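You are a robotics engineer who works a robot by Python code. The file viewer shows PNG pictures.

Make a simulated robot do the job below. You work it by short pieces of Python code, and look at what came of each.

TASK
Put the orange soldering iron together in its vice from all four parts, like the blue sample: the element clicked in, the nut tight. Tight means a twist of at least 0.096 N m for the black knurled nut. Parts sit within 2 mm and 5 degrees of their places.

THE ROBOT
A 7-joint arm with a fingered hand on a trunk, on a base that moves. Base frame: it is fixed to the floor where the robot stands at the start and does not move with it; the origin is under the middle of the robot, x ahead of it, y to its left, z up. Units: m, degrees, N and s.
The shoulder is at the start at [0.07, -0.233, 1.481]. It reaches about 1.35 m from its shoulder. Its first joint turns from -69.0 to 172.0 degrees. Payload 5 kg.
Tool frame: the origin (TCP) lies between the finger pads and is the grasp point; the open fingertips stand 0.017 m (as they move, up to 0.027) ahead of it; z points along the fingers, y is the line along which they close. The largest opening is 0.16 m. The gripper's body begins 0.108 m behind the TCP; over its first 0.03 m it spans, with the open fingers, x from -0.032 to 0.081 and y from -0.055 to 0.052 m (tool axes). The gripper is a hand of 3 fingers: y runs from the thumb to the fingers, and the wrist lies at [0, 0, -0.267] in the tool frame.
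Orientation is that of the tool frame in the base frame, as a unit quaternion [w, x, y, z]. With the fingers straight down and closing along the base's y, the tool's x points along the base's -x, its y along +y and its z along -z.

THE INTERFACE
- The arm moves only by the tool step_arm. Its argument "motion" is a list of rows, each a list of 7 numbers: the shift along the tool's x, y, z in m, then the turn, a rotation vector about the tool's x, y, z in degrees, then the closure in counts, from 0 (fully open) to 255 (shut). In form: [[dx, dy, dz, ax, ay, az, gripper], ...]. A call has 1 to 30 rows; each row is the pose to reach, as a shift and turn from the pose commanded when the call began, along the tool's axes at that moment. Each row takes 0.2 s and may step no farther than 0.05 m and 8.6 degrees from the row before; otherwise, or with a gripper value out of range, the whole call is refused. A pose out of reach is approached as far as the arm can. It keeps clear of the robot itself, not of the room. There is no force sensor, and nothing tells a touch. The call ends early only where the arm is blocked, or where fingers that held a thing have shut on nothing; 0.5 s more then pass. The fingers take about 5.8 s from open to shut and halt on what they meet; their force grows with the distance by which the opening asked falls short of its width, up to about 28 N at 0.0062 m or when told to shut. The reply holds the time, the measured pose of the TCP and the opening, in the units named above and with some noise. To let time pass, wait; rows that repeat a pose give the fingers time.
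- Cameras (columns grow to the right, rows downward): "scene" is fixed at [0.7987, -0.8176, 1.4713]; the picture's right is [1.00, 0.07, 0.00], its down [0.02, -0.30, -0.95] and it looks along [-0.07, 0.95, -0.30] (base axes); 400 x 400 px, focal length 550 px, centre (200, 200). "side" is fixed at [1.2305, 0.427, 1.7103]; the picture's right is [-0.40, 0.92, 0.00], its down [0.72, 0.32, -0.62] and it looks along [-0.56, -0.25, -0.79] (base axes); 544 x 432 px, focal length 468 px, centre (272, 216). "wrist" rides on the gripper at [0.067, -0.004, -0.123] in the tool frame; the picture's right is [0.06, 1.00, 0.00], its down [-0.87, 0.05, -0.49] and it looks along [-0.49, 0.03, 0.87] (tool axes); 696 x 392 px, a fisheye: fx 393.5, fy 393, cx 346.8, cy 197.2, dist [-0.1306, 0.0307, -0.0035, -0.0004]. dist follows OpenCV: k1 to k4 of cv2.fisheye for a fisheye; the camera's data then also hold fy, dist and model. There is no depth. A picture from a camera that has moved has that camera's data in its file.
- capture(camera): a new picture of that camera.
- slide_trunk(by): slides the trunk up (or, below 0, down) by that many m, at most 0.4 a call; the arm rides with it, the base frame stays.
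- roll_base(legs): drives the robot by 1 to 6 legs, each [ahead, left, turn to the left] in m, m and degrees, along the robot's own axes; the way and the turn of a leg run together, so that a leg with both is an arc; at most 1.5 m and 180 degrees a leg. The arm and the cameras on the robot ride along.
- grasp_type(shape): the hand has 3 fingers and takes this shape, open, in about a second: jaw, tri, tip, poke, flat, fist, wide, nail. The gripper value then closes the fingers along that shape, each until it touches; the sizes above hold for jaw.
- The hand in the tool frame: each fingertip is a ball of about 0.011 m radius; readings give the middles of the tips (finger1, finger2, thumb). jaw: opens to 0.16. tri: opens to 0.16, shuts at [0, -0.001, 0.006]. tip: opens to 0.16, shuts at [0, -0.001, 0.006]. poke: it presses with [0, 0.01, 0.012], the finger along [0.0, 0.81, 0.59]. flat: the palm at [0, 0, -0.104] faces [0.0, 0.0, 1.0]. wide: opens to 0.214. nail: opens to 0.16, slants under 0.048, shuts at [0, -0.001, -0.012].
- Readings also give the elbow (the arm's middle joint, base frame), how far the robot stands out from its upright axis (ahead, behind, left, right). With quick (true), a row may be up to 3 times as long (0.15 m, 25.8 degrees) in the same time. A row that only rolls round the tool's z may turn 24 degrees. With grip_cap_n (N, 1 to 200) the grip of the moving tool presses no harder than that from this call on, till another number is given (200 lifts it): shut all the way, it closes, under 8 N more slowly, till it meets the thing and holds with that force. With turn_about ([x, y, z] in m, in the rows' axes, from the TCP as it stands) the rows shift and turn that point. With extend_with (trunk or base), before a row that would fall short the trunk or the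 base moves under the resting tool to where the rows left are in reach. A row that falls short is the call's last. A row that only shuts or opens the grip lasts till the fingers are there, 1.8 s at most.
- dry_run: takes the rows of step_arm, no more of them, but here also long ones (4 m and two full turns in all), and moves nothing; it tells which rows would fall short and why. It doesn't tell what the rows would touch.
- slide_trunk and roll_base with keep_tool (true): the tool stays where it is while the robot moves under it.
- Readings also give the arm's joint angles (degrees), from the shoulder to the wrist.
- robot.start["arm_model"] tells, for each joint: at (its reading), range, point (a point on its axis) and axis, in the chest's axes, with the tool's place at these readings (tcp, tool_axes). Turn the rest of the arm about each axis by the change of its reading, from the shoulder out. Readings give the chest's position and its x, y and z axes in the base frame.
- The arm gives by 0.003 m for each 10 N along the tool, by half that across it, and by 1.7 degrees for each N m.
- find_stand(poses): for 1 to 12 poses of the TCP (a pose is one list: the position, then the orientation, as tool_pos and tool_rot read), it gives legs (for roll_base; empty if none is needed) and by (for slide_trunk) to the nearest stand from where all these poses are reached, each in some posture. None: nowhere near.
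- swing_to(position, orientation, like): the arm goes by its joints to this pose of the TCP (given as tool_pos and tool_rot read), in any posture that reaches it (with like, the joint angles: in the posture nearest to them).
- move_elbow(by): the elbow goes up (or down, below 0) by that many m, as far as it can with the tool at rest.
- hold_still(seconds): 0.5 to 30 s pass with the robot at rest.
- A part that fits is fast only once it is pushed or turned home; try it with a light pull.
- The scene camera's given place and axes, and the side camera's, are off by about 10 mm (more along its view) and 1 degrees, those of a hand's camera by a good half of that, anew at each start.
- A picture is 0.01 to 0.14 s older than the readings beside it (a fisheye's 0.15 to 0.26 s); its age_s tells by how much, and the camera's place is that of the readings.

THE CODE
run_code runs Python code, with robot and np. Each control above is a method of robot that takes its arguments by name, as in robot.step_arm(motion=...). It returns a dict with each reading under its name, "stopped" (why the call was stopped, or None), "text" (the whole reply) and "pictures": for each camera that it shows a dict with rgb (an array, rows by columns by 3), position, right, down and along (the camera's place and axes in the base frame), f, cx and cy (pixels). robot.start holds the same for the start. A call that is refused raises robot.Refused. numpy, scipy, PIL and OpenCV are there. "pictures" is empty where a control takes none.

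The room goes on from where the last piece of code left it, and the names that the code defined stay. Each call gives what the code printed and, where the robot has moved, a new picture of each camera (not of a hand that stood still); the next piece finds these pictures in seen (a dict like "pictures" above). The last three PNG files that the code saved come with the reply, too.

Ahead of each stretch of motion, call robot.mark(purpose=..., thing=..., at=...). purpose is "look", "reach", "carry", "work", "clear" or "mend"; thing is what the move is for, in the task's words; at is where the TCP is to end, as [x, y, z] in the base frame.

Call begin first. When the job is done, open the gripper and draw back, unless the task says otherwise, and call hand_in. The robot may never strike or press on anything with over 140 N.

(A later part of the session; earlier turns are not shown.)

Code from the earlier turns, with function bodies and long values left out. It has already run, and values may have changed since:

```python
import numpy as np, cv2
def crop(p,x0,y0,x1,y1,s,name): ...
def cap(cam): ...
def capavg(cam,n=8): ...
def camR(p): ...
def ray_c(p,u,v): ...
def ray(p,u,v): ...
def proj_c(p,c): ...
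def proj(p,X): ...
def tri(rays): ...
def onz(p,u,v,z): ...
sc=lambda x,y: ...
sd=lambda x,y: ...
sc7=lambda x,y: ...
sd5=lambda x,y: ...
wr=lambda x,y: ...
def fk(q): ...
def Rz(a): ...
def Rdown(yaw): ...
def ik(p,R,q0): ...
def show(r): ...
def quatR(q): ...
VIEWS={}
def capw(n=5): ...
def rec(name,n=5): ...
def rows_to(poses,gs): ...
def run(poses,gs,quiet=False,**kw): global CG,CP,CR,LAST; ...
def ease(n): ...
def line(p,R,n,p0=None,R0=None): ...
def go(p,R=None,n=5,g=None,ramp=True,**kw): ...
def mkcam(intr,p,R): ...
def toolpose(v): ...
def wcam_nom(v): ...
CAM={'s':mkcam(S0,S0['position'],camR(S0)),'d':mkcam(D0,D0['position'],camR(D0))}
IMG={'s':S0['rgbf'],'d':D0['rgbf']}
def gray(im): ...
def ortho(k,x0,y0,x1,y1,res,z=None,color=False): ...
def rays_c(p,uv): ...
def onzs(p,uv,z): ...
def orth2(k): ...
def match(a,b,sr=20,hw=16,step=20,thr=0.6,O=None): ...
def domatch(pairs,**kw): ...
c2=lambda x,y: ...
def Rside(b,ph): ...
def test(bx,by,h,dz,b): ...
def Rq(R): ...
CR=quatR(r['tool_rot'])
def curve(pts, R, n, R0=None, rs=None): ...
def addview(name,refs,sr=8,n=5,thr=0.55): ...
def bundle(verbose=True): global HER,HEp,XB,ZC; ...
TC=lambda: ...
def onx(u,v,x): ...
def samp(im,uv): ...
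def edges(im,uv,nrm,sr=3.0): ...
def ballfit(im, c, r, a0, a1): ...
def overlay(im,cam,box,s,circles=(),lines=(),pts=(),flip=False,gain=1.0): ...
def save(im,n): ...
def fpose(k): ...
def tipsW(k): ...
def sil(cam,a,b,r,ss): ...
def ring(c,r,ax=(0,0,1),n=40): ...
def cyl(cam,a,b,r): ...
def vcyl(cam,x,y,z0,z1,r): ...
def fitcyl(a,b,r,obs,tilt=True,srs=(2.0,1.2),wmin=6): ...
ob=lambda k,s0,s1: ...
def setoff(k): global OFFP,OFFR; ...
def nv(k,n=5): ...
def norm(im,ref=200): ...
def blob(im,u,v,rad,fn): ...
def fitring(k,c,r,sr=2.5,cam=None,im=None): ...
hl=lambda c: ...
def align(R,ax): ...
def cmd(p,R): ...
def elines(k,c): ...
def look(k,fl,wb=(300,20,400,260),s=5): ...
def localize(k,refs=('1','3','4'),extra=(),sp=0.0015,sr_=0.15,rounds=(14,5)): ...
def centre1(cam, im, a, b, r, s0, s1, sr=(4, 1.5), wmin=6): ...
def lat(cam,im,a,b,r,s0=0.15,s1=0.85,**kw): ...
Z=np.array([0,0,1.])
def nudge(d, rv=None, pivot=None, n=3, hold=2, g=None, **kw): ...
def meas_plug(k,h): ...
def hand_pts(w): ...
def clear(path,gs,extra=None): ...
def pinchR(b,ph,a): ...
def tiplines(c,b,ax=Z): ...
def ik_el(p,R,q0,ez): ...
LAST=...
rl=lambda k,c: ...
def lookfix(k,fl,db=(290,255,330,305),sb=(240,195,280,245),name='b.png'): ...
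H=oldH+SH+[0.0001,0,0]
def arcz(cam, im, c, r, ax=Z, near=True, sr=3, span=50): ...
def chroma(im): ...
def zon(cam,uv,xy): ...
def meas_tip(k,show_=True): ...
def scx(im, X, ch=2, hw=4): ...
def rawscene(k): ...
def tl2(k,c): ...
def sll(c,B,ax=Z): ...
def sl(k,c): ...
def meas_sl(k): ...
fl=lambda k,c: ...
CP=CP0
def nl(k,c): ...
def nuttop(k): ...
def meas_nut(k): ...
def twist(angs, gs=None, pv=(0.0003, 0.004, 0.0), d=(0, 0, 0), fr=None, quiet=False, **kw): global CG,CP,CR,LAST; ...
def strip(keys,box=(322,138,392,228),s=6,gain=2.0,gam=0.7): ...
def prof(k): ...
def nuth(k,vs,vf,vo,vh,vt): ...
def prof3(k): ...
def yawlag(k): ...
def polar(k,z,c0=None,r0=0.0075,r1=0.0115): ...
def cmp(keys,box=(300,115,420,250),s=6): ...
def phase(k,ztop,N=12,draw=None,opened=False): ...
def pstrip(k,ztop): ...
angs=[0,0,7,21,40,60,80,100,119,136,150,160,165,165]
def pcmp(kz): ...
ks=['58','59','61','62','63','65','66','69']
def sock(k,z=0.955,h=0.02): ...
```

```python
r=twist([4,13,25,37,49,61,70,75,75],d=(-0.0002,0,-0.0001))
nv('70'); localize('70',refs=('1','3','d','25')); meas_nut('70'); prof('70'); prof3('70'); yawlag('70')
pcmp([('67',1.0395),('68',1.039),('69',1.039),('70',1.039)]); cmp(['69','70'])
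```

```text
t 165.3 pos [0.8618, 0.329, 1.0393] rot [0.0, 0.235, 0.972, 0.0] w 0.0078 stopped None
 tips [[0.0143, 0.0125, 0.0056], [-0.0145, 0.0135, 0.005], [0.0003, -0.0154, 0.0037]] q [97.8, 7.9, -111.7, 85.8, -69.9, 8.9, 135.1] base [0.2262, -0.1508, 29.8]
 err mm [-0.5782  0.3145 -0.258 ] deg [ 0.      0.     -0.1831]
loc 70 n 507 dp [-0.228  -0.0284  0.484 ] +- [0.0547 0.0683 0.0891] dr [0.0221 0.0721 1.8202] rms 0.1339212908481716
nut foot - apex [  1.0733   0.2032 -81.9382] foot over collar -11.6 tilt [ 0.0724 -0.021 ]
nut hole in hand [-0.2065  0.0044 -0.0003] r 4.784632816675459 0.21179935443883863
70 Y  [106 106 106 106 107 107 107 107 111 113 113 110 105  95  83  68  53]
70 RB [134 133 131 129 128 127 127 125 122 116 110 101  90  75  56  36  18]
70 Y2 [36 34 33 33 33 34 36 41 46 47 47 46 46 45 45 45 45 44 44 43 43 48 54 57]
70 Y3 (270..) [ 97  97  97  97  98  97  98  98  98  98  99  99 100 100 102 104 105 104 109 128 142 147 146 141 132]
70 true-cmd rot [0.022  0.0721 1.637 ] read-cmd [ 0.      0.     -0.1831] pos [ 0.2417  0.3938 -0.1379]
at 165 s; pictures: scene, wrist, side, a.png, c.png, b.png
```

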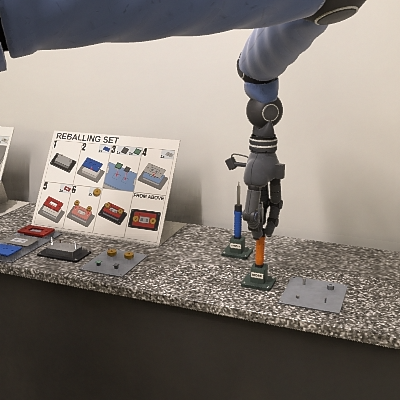

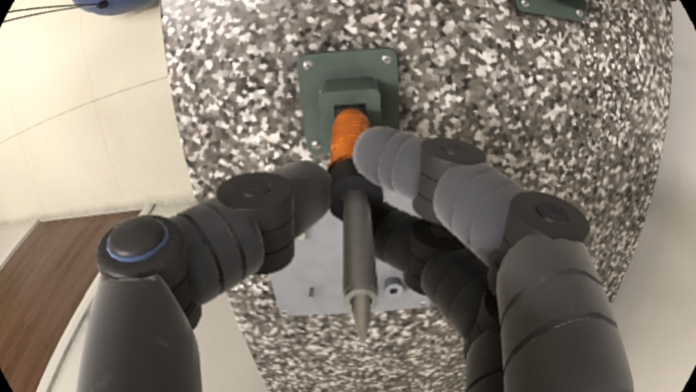

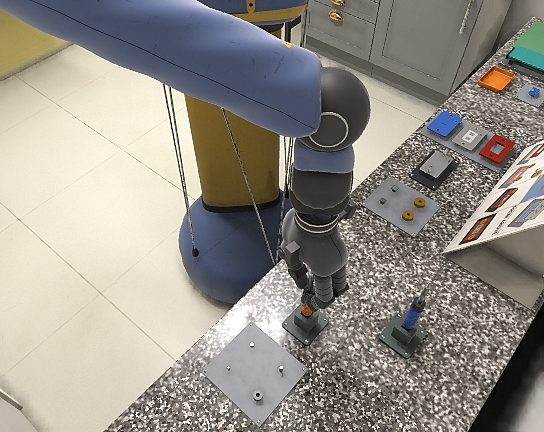

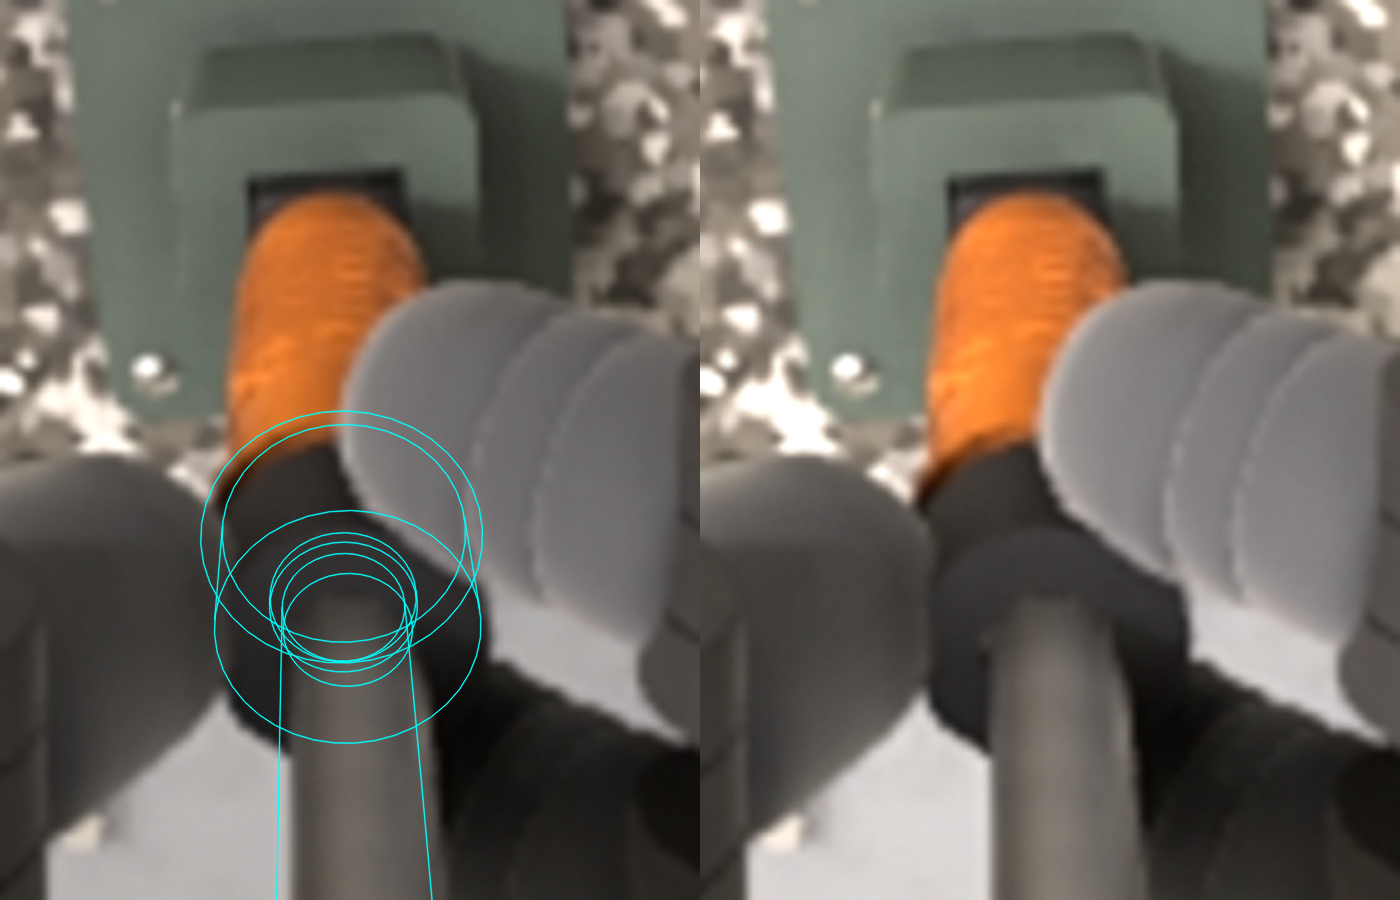

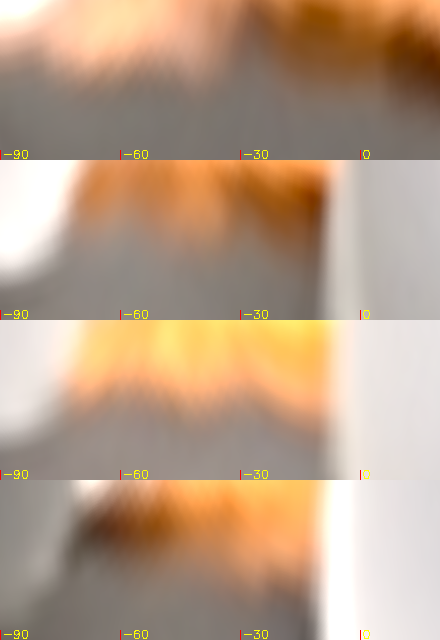

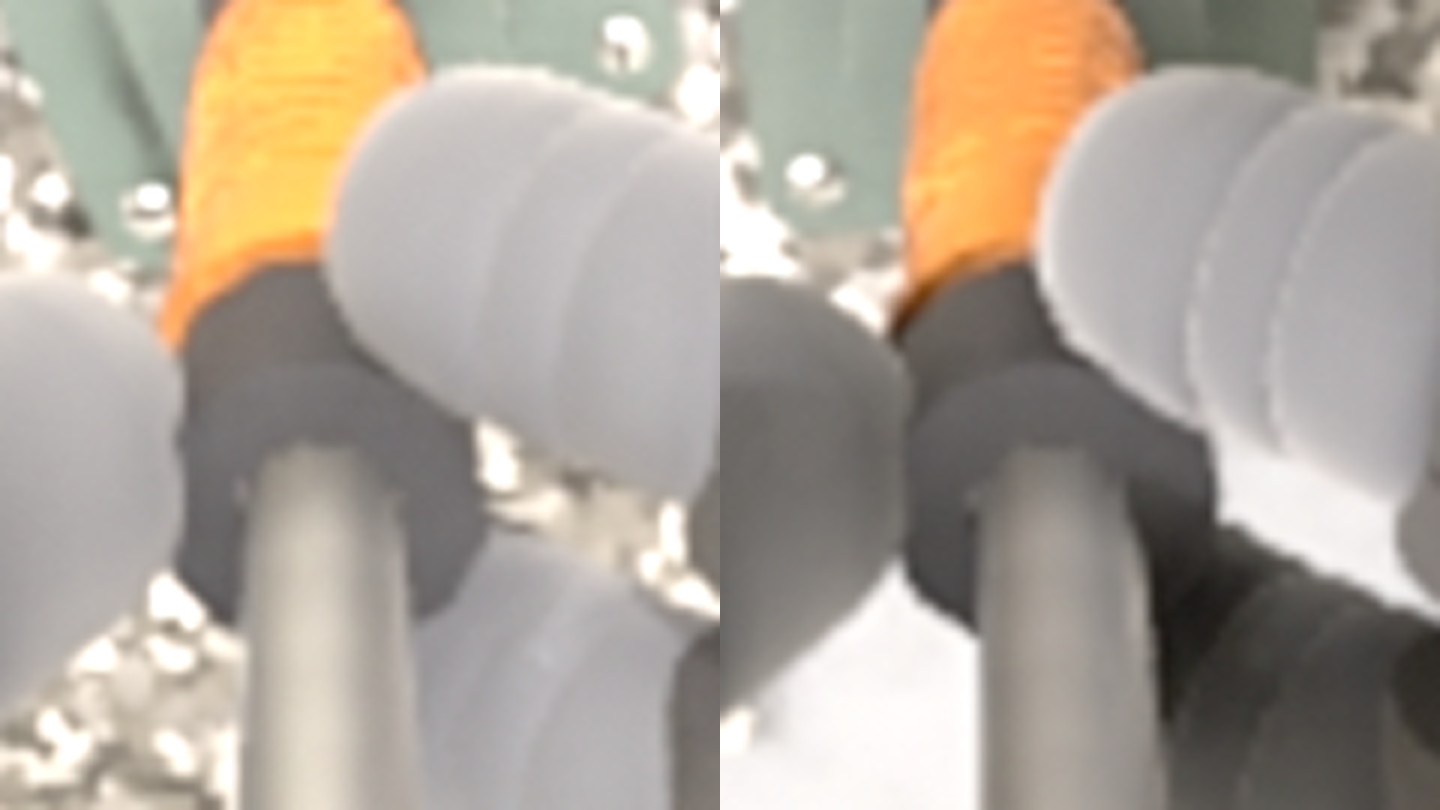

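```python
r=twist([0,2,6,10,13,15,15,15],d=(0,0,0),grip_cap_n=18)
print(LAST['text'])
nv('71'); localize('71',refs=('1','3','d','25')); meas_nut('71'); prof('71'); prof3('71'); yawlag('71')
pcmp([('68',1.039),('69',1.039),('70',1.039),('71',1.039)]); cmp(['70','71'])
```

```text
t 167.0 pos [0.8604, 0.3294, 1.04] rot [0.0, 0.357, 0.934, 0.002] w 0.0071 stopped None
 tips [[0.0146, 0.0098, 0.0049], [-0.0145, 0.0135, 0.005], [0.0003, -0.0154, 0.0037]] q [96.5, 8.4, -109.6, 85.8, -71.6, 7.4, 149.2] base [0.2263, -0.1508, 29.8]
 err mm [-1.0733  0.1876  0.442 ] deg [ 0.214  -0.0821  0.1636]
time_s: 167.0
tool_pos: [0.8604, 0.3294, 1.04]
tool_rot: [0.0, 0.357, 0.934, 0.002]
width: 0.0071
shape: tip
fingertips: [[0.0146, 0.0098, 0.0049], [-0.0145, 0.0135, 0.005], [0.0003, -0.0154, 0.0037]]
joint angles: [96.5, 8.4, -109.6, 85.8, -71.6, 7.4, 149.2]
elbow: [0.9082, -0.0798, 1.5273]
joints allow a turn about the tool's z of: [20.0, -340.0]
trunk travel left (down, up): [-0.87, 0.07]
robot x, y, heading: [0.2263, -0.1508, 29.8]
stands out: [0.861, 0.28, 0.28, 0.369]
chest position: [0.2319, -0.1464, 1.4783]
chest axes: [[0.8675, 0.4975, -0.0054], [-0.4975, 0.8675, 0.0014], [0.0054, 0.0015, 1.0]]
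loc 71 n 543 dp [-0.0319  0.1992 -0.5312] +- [0.0507 0.0666 0.0888] dr [-0.1171  0.4468  0.2494] rms 0.11459407981569723
nut foot - apex [  0.6937   0.0614 -82.2674] foot over collar -11.9 tilt [ 0.3656 -0.0964]
nut hole in hand [-0.1559  0.5665 -0.0026] r 4.273830740866433 0.2549063902325293
71 Y  [108 106 104 102 100  98  97  96  96  96  95  94  94  93  92  92  91]
71 RB [11  8  7  6  5  4  4  4  3  4  4  4  4  4  4  4  4]
71 Y2 [93 93 95 96 94 90 82 67 46 30 22 23 25 26 26 25 25 25 25 25 25 24 26 33]
71 Y3 (270..) [ 86  86  85  83  83  83  84  85  85  85  86  86  87  87  88  88  88  90  93  98 101 101 101 101 101]
71 true-cmd rot [0.0977 0.3653 0.4122] read-cmd [ 0.214  -0.0821  0.1636] pos [-0.0709  0.1977 -0.4588]
at 167 s; pictures: scene, wrist, side, a.png, c.png, b.png
```

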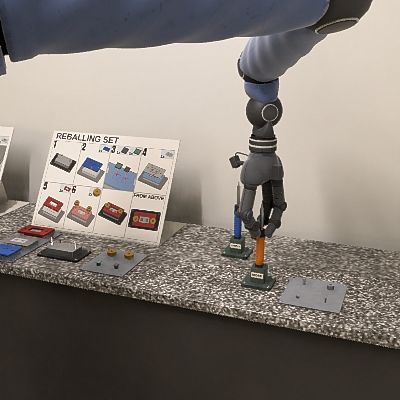

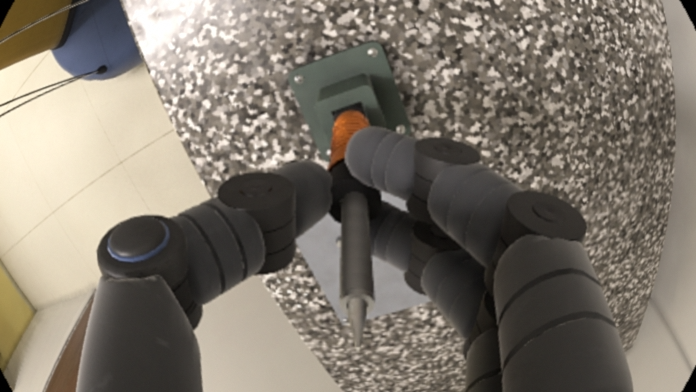

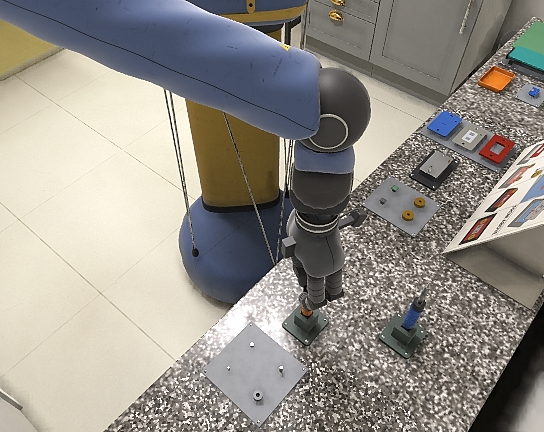

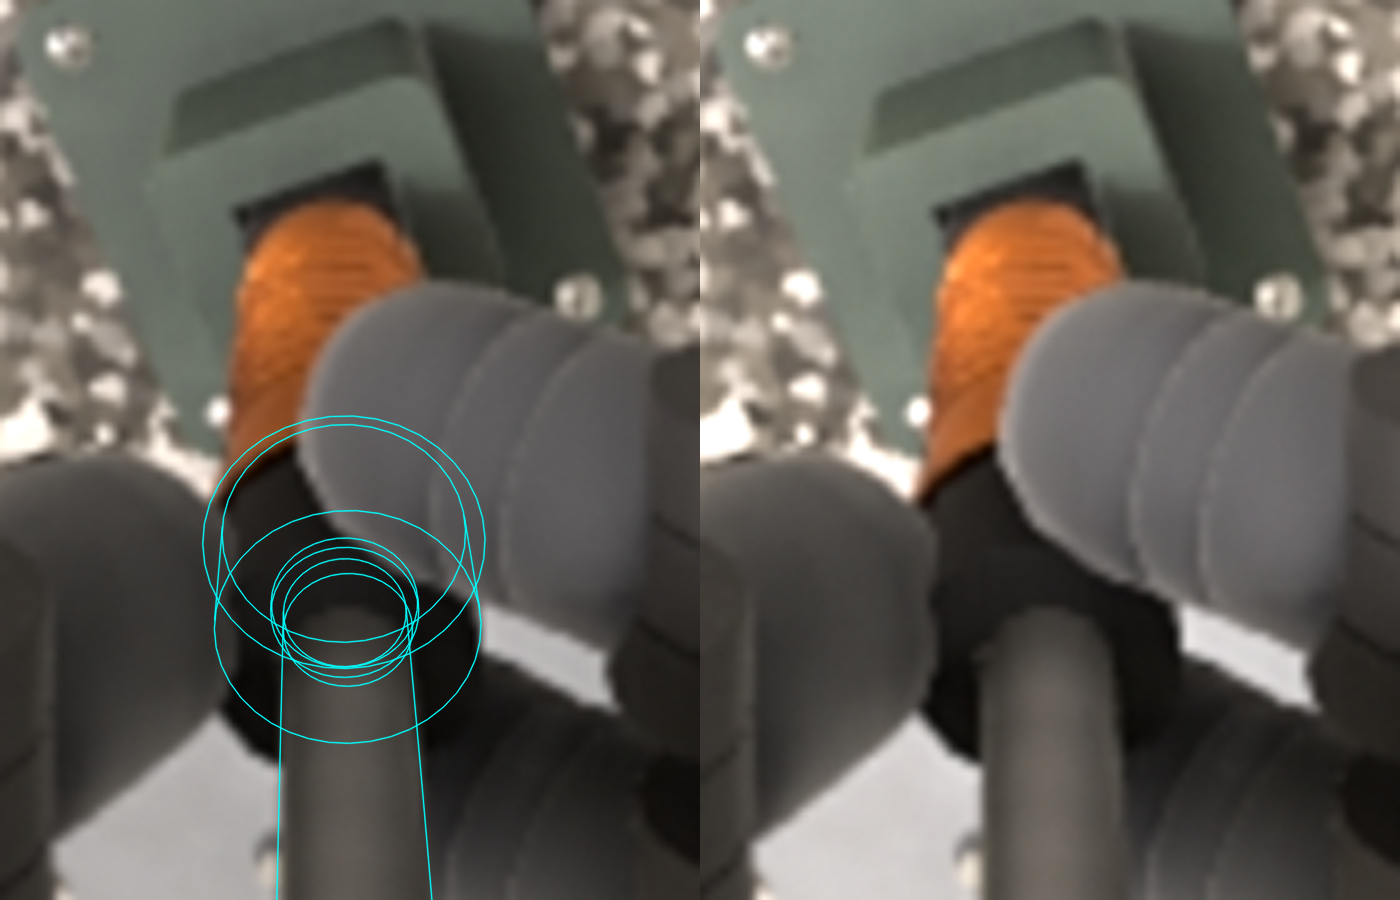

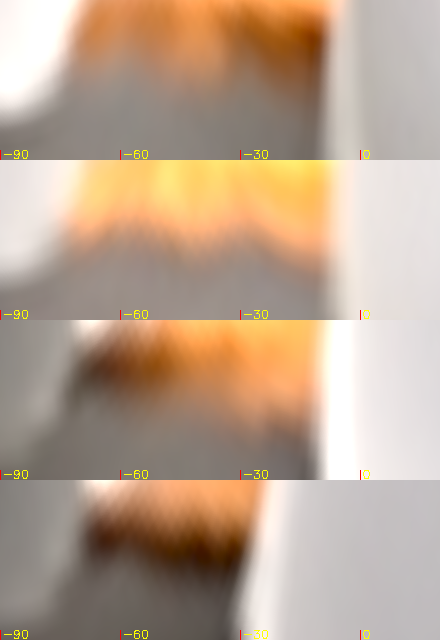

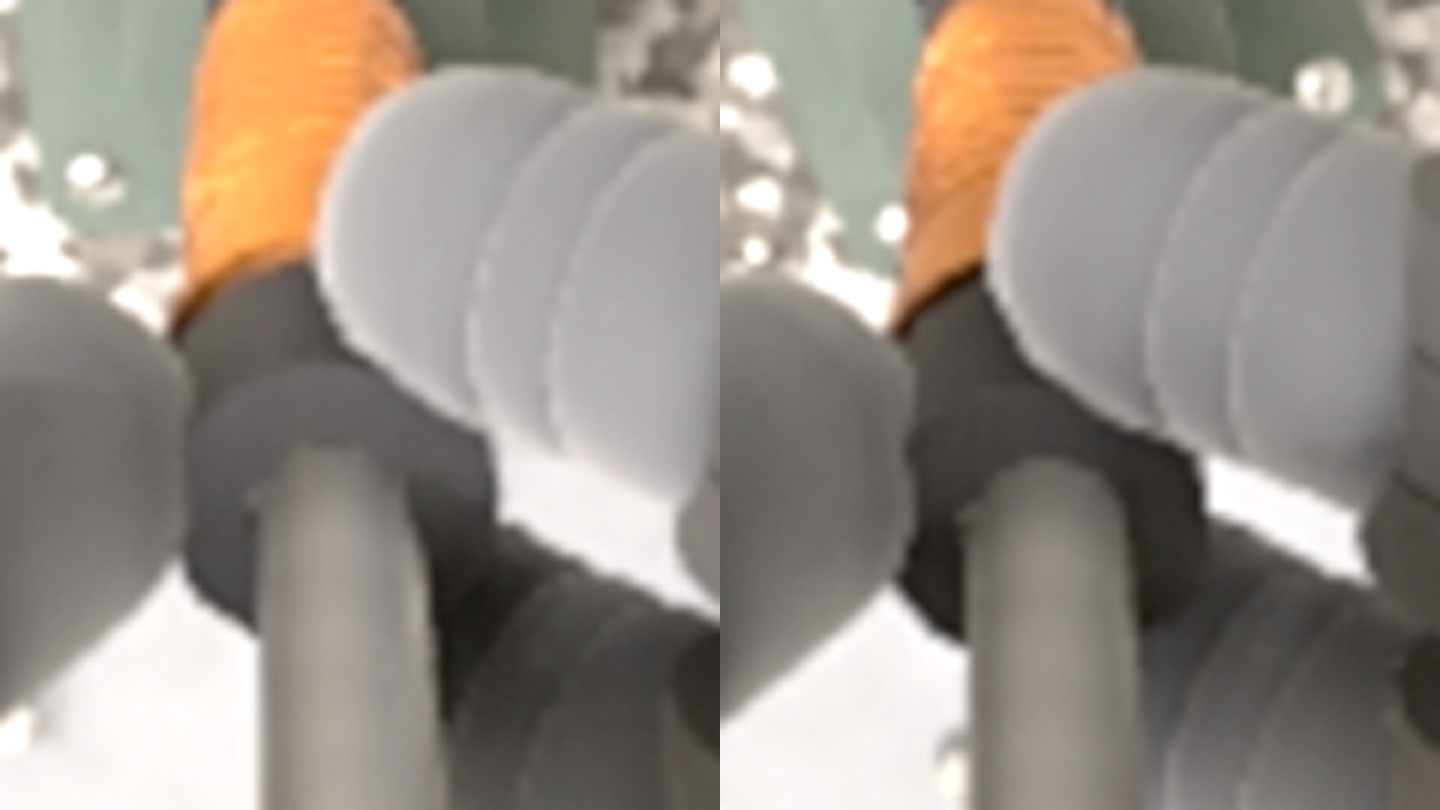

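```python
robot.mark(purpose='clear',thing='black knurled nut',at=[float(x) for x in CP])
r=run([(CP,CR)],[208])
print(LAST['text'])
nv('72'); localize('72',refs=('1','3','d','25')); meas_nut('72'); prof('72'); prof3('72'); yawlag('71'); yawlag('72')
pcmp([('69',1.039),('70',1.039),('71',1.039),('72',1.039)]); cmp(['71','72'])
```

```text
t 168.1 pos [0.8612, 0.3293, 1.0402] rot [0.0, 0.359, 0.933, 0.002] w 0.0296 stopped None
 tips [[0.0154, 0.0265, 0.0057], [-0.0154, 0.0254, 0.0052], [-0.0006, -0.0261, 0.0048]] q [96.6, 8.4, -109.6, 85.7, -71.7, 7.4, 149.4] base [0.2263, -0.1508, 29.8]
 err mm [-0.2733  0.0876  0.642 ] deg [ 0.214  -0.0822 -0.0915]
time_s: 168.1
tool_pos: [0.8612, 0.3293, 1.0402]
tool_rot: [0.0, 0.359, 0.933, 0.002]
width: 0.0296
shape: tip
fingertips: [[0.0154, 0.0265, 0.0057], [-0.0154, 0.0254, 0.0052], [-0.0006, -0.0261, 0.0048]]
joint angles: [96.6, 8.4, -109.6, 85.7, -71.7, 7.4, 149.4]
elbow: [0.9077, -0.0771, 1.5332]
joints allow a turn about the tool's z of: [20.0, -340.0]
trunk travel left (down, up): [-0.87, 0.07]
robot x, y, heading: [0.2263, -0.1508, 29.8]
stands out: [0.869, 0.28, 0.28, 0.37]
chest position: [0.231, -0.1462, 1.4778]
chest axes: [[0.8675, 0.4974, -0.0054], [-0.4974, 0.8675, 0.0017], [0.0056, 0.0012, 1.0]]
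loc 72 n 525 dp [ 0.1961 -0.3084 -0.028 ] +- [0.0521 0.0673 0.0921] dr [-0.066   0.0363  0.0007] rms 0.11977184863843247
nut foot - apex [  1.881   -0.5579 -81.5387] foot over collar -11.2 tilt [-0.046 -0.148]
nut hole in hand [0.6761 0.0422 0.0009] r 4.528595284722431 0.1989690386307491
72 Y  [98 98 98 97 92 85 76 67 65 61 51 43 42 42 43 43 43]
72 RB [116 117 118 116 111 102  90  79  68  54  35  19  10   7   7   7   7]
72 Y2 [42 42 40 38 36 36 35 35 35 35 35 35 34 34 41 51 58 62 65 66 67 69 70 73]
72 Y3 (270..) [103 103 104 104 104 105 109 111 109 109 115 128 138 143 142 139 137 132 126 125 126 128 128 128 128]
71 true-cmd rot [0.0977 0.3653 0.4122] read-cmd [ 0.214  -0.0821  0.1636] pos [-0.0709  0.1977 -0.4588]
72 true-cmd rot [ 0.148  -0.0459 -0.0908] read-cmd [ 0.214  -0.0822 -0.0915] pos [ 0.958  -0.4186  0.2517]
at 168 s; pictures: scene, wrist, side, a.png, c.png, b.png
```

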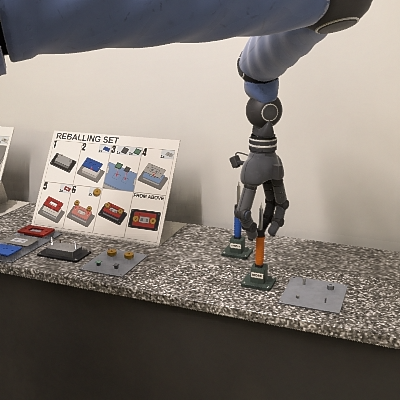

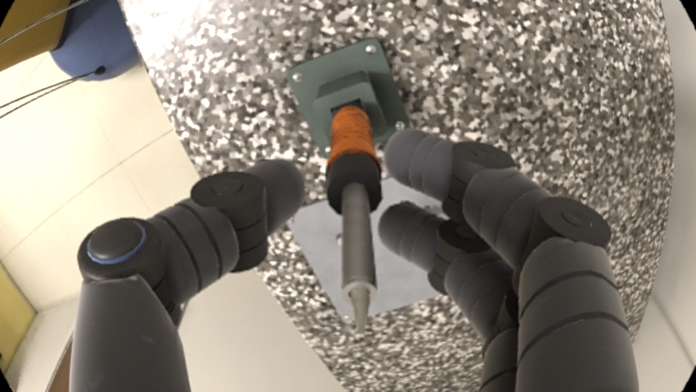

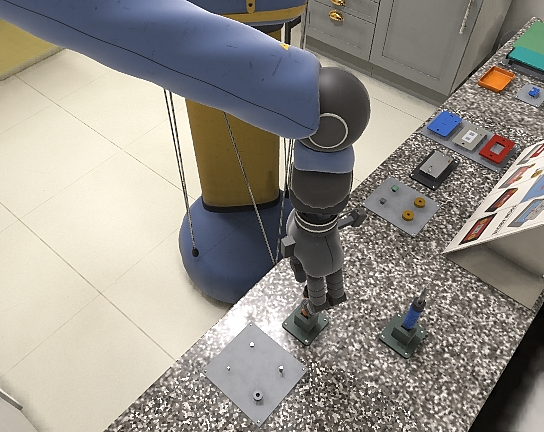

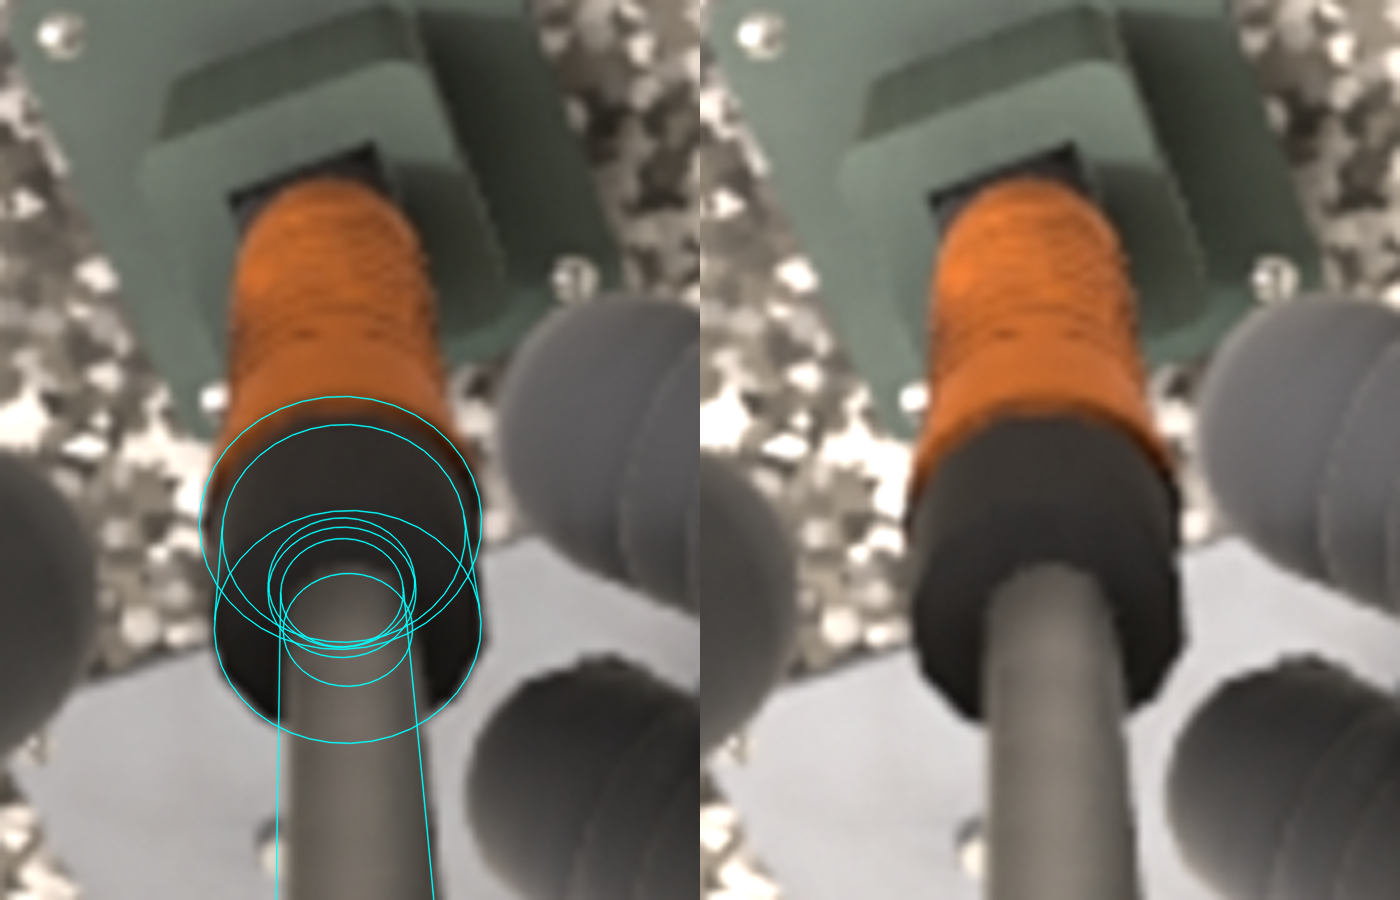

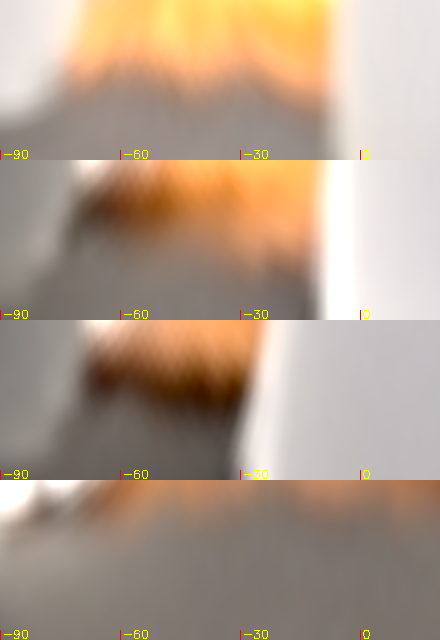

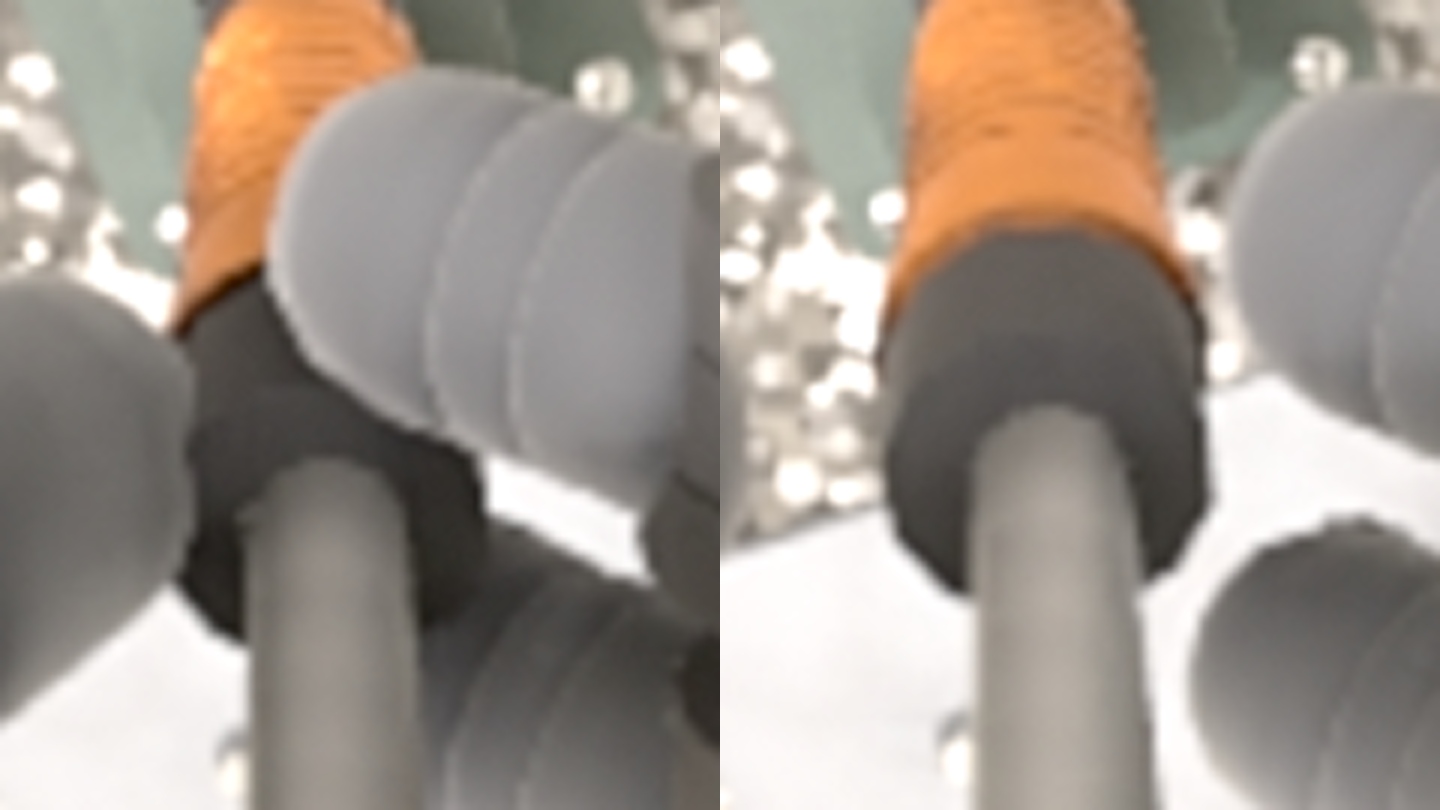

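```python
nuth('72',148.6,152.6,170.3,182.7,281.3)
pt=CP+np.array([0,0,0.15]); poses=line(pt,CR,7)
gs=[200,192,184,176,170,170,170]
d=robot.dry_run(motion=rows_to(poses,gs)); print(d['text'])
robot.mark(purpose='clear',thing='orange soldering iron',at=[float(x) for x in pt])
r=run(poses,gs)
nv('73'); localize('73',refs=('1','3','d','25'))
k='73'
def irl(S): 
    S=np.array([S[0],S[1],0]); return [ring(S+1.0232*Z,0.01085),ring(S+1.0390*Z,0.0095),ring(S+1.089*Z,0.0044),ring(S+1.1027*Z,0.001)]
L=irl(H)+irl((0.813,0.505))
s_=VIEWS[k]['s']['rgbf']; d_=VIEWS[k]['d']['rgbf']
save(np.hstack([overlay(s_,CAM['s'],(215,170,290,295),8,lines=L),overlay(s_,CAM['s'],(215,170,290,295),8)]),'a.png')
save(overlay(d_,CAM['d'],(270,255,440,365),8),'b.png')
```

```text
72 foot 1.0236 top(outer) 1.0389 top(hole) 1.0385 axis off 0.02277591827470893 -0.4063521604650844
every row is in reach
fingertips at the last pose, as now bent (base frame): [[0.868, 0.36, 1.184], [0.889, 0.338, 1.184], [0.844, 0.31, 1.185]]
t 170.1 pos [0.861, 0.3283, 1.1916] rot [0.001, 0.359, 0.933, 0.0] w 0.0523 stopped None
 tips [[0.014, 0.0366, 0.0057], [-0.0141, 0.0376, 0.0067], [-0.0004, -0.0392, 0.0048]] q [110.3, 8.1, -111.6, 88.9, -71.9, 20.1, 152.1] base [0.2263, -0.1508, 29.8]
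 err mm [-0.4733 -0.9124  2.042 ] deg [-0.0411 -0.107  -0.0915]
loc 73 n 598 dp [ 0.37   -0.9221 -1.0449] +- [0.1496 0.1598 0.1648] dr [-0.0099  0.0493 -0.0231] rms 0.10807223545184805
at 170 s; pictures: scene, wrist, side, a.png, b.png
```

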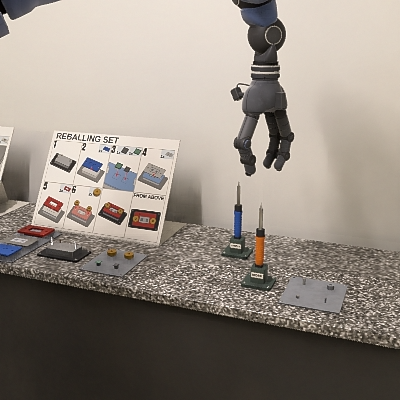

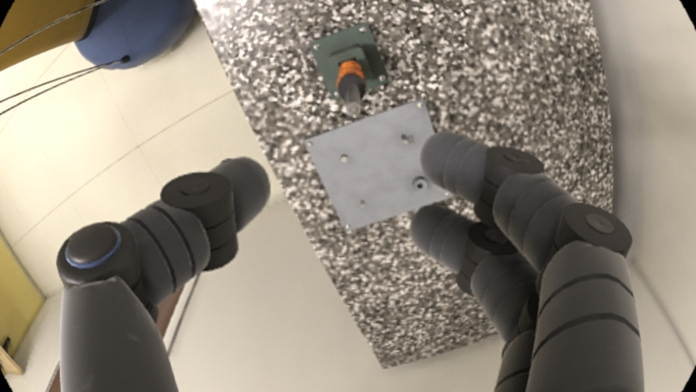

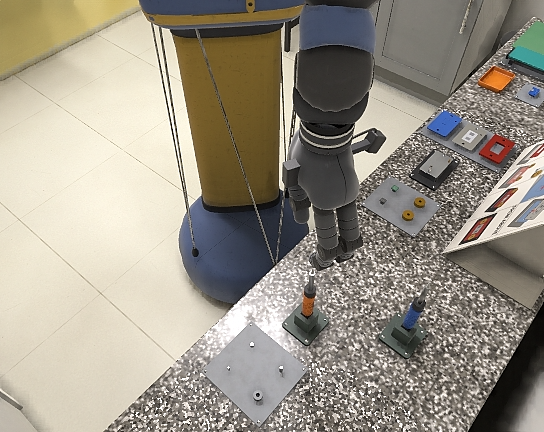

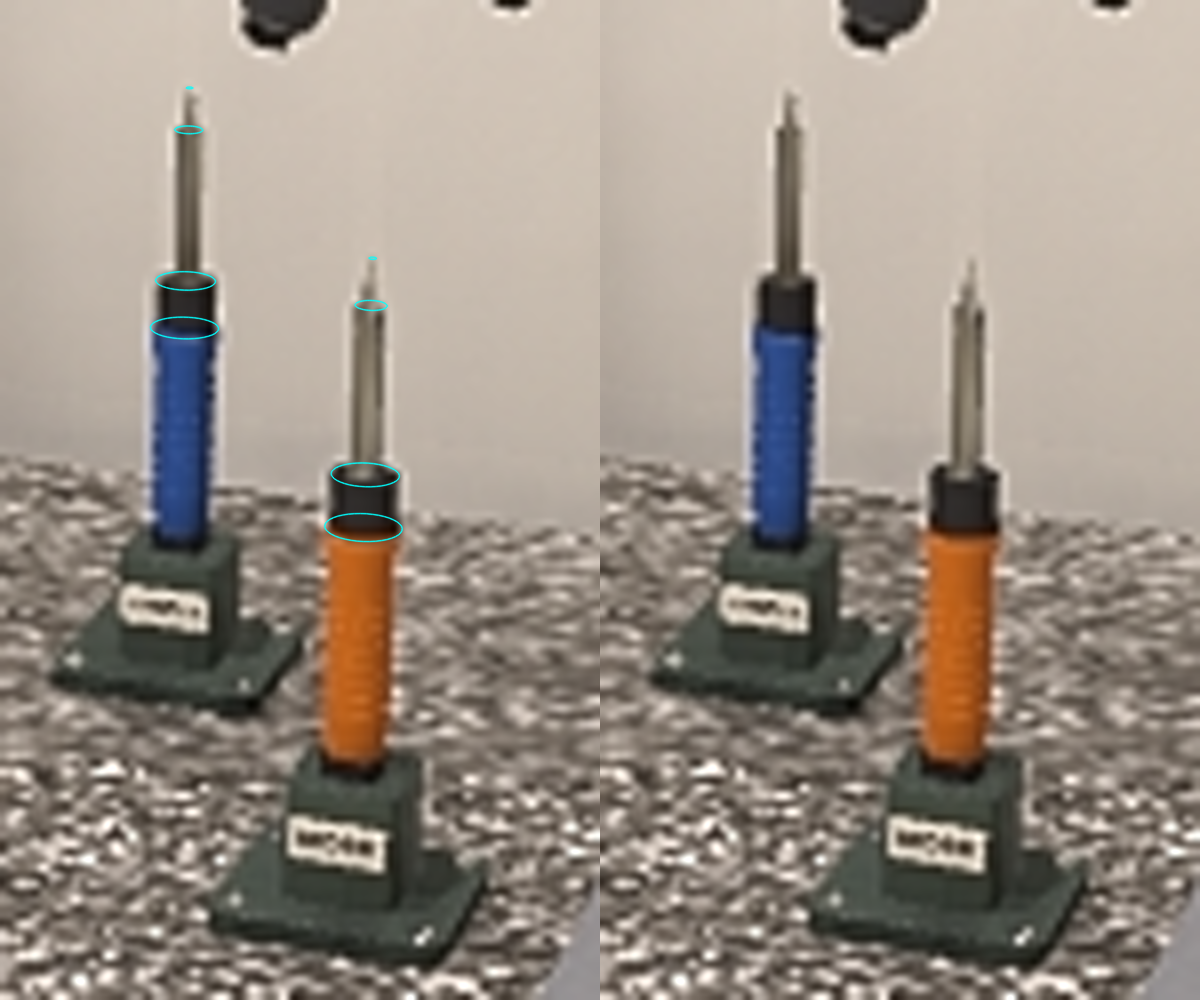

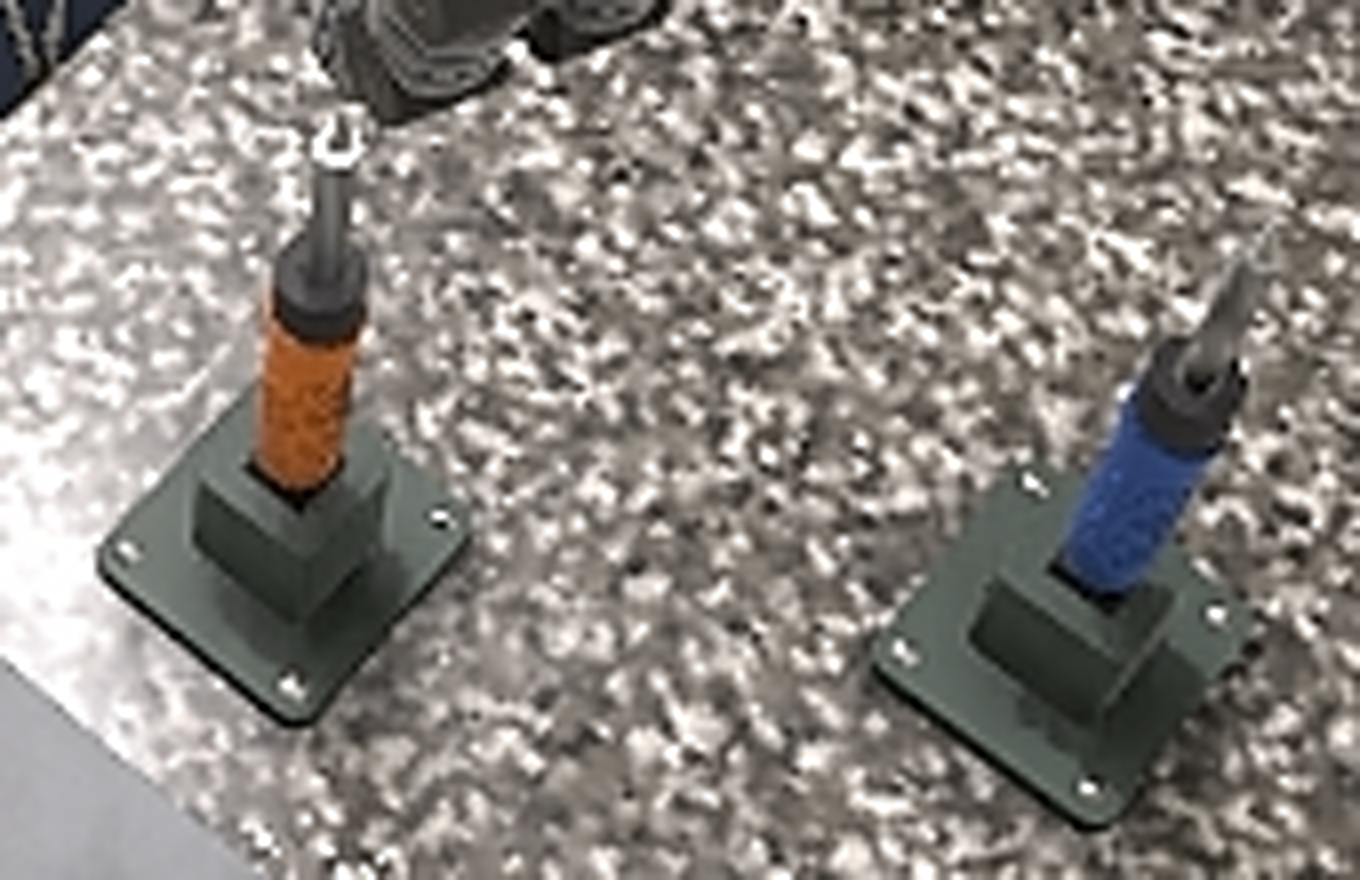

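Request:
hand_in()

```text
Handed in.
```

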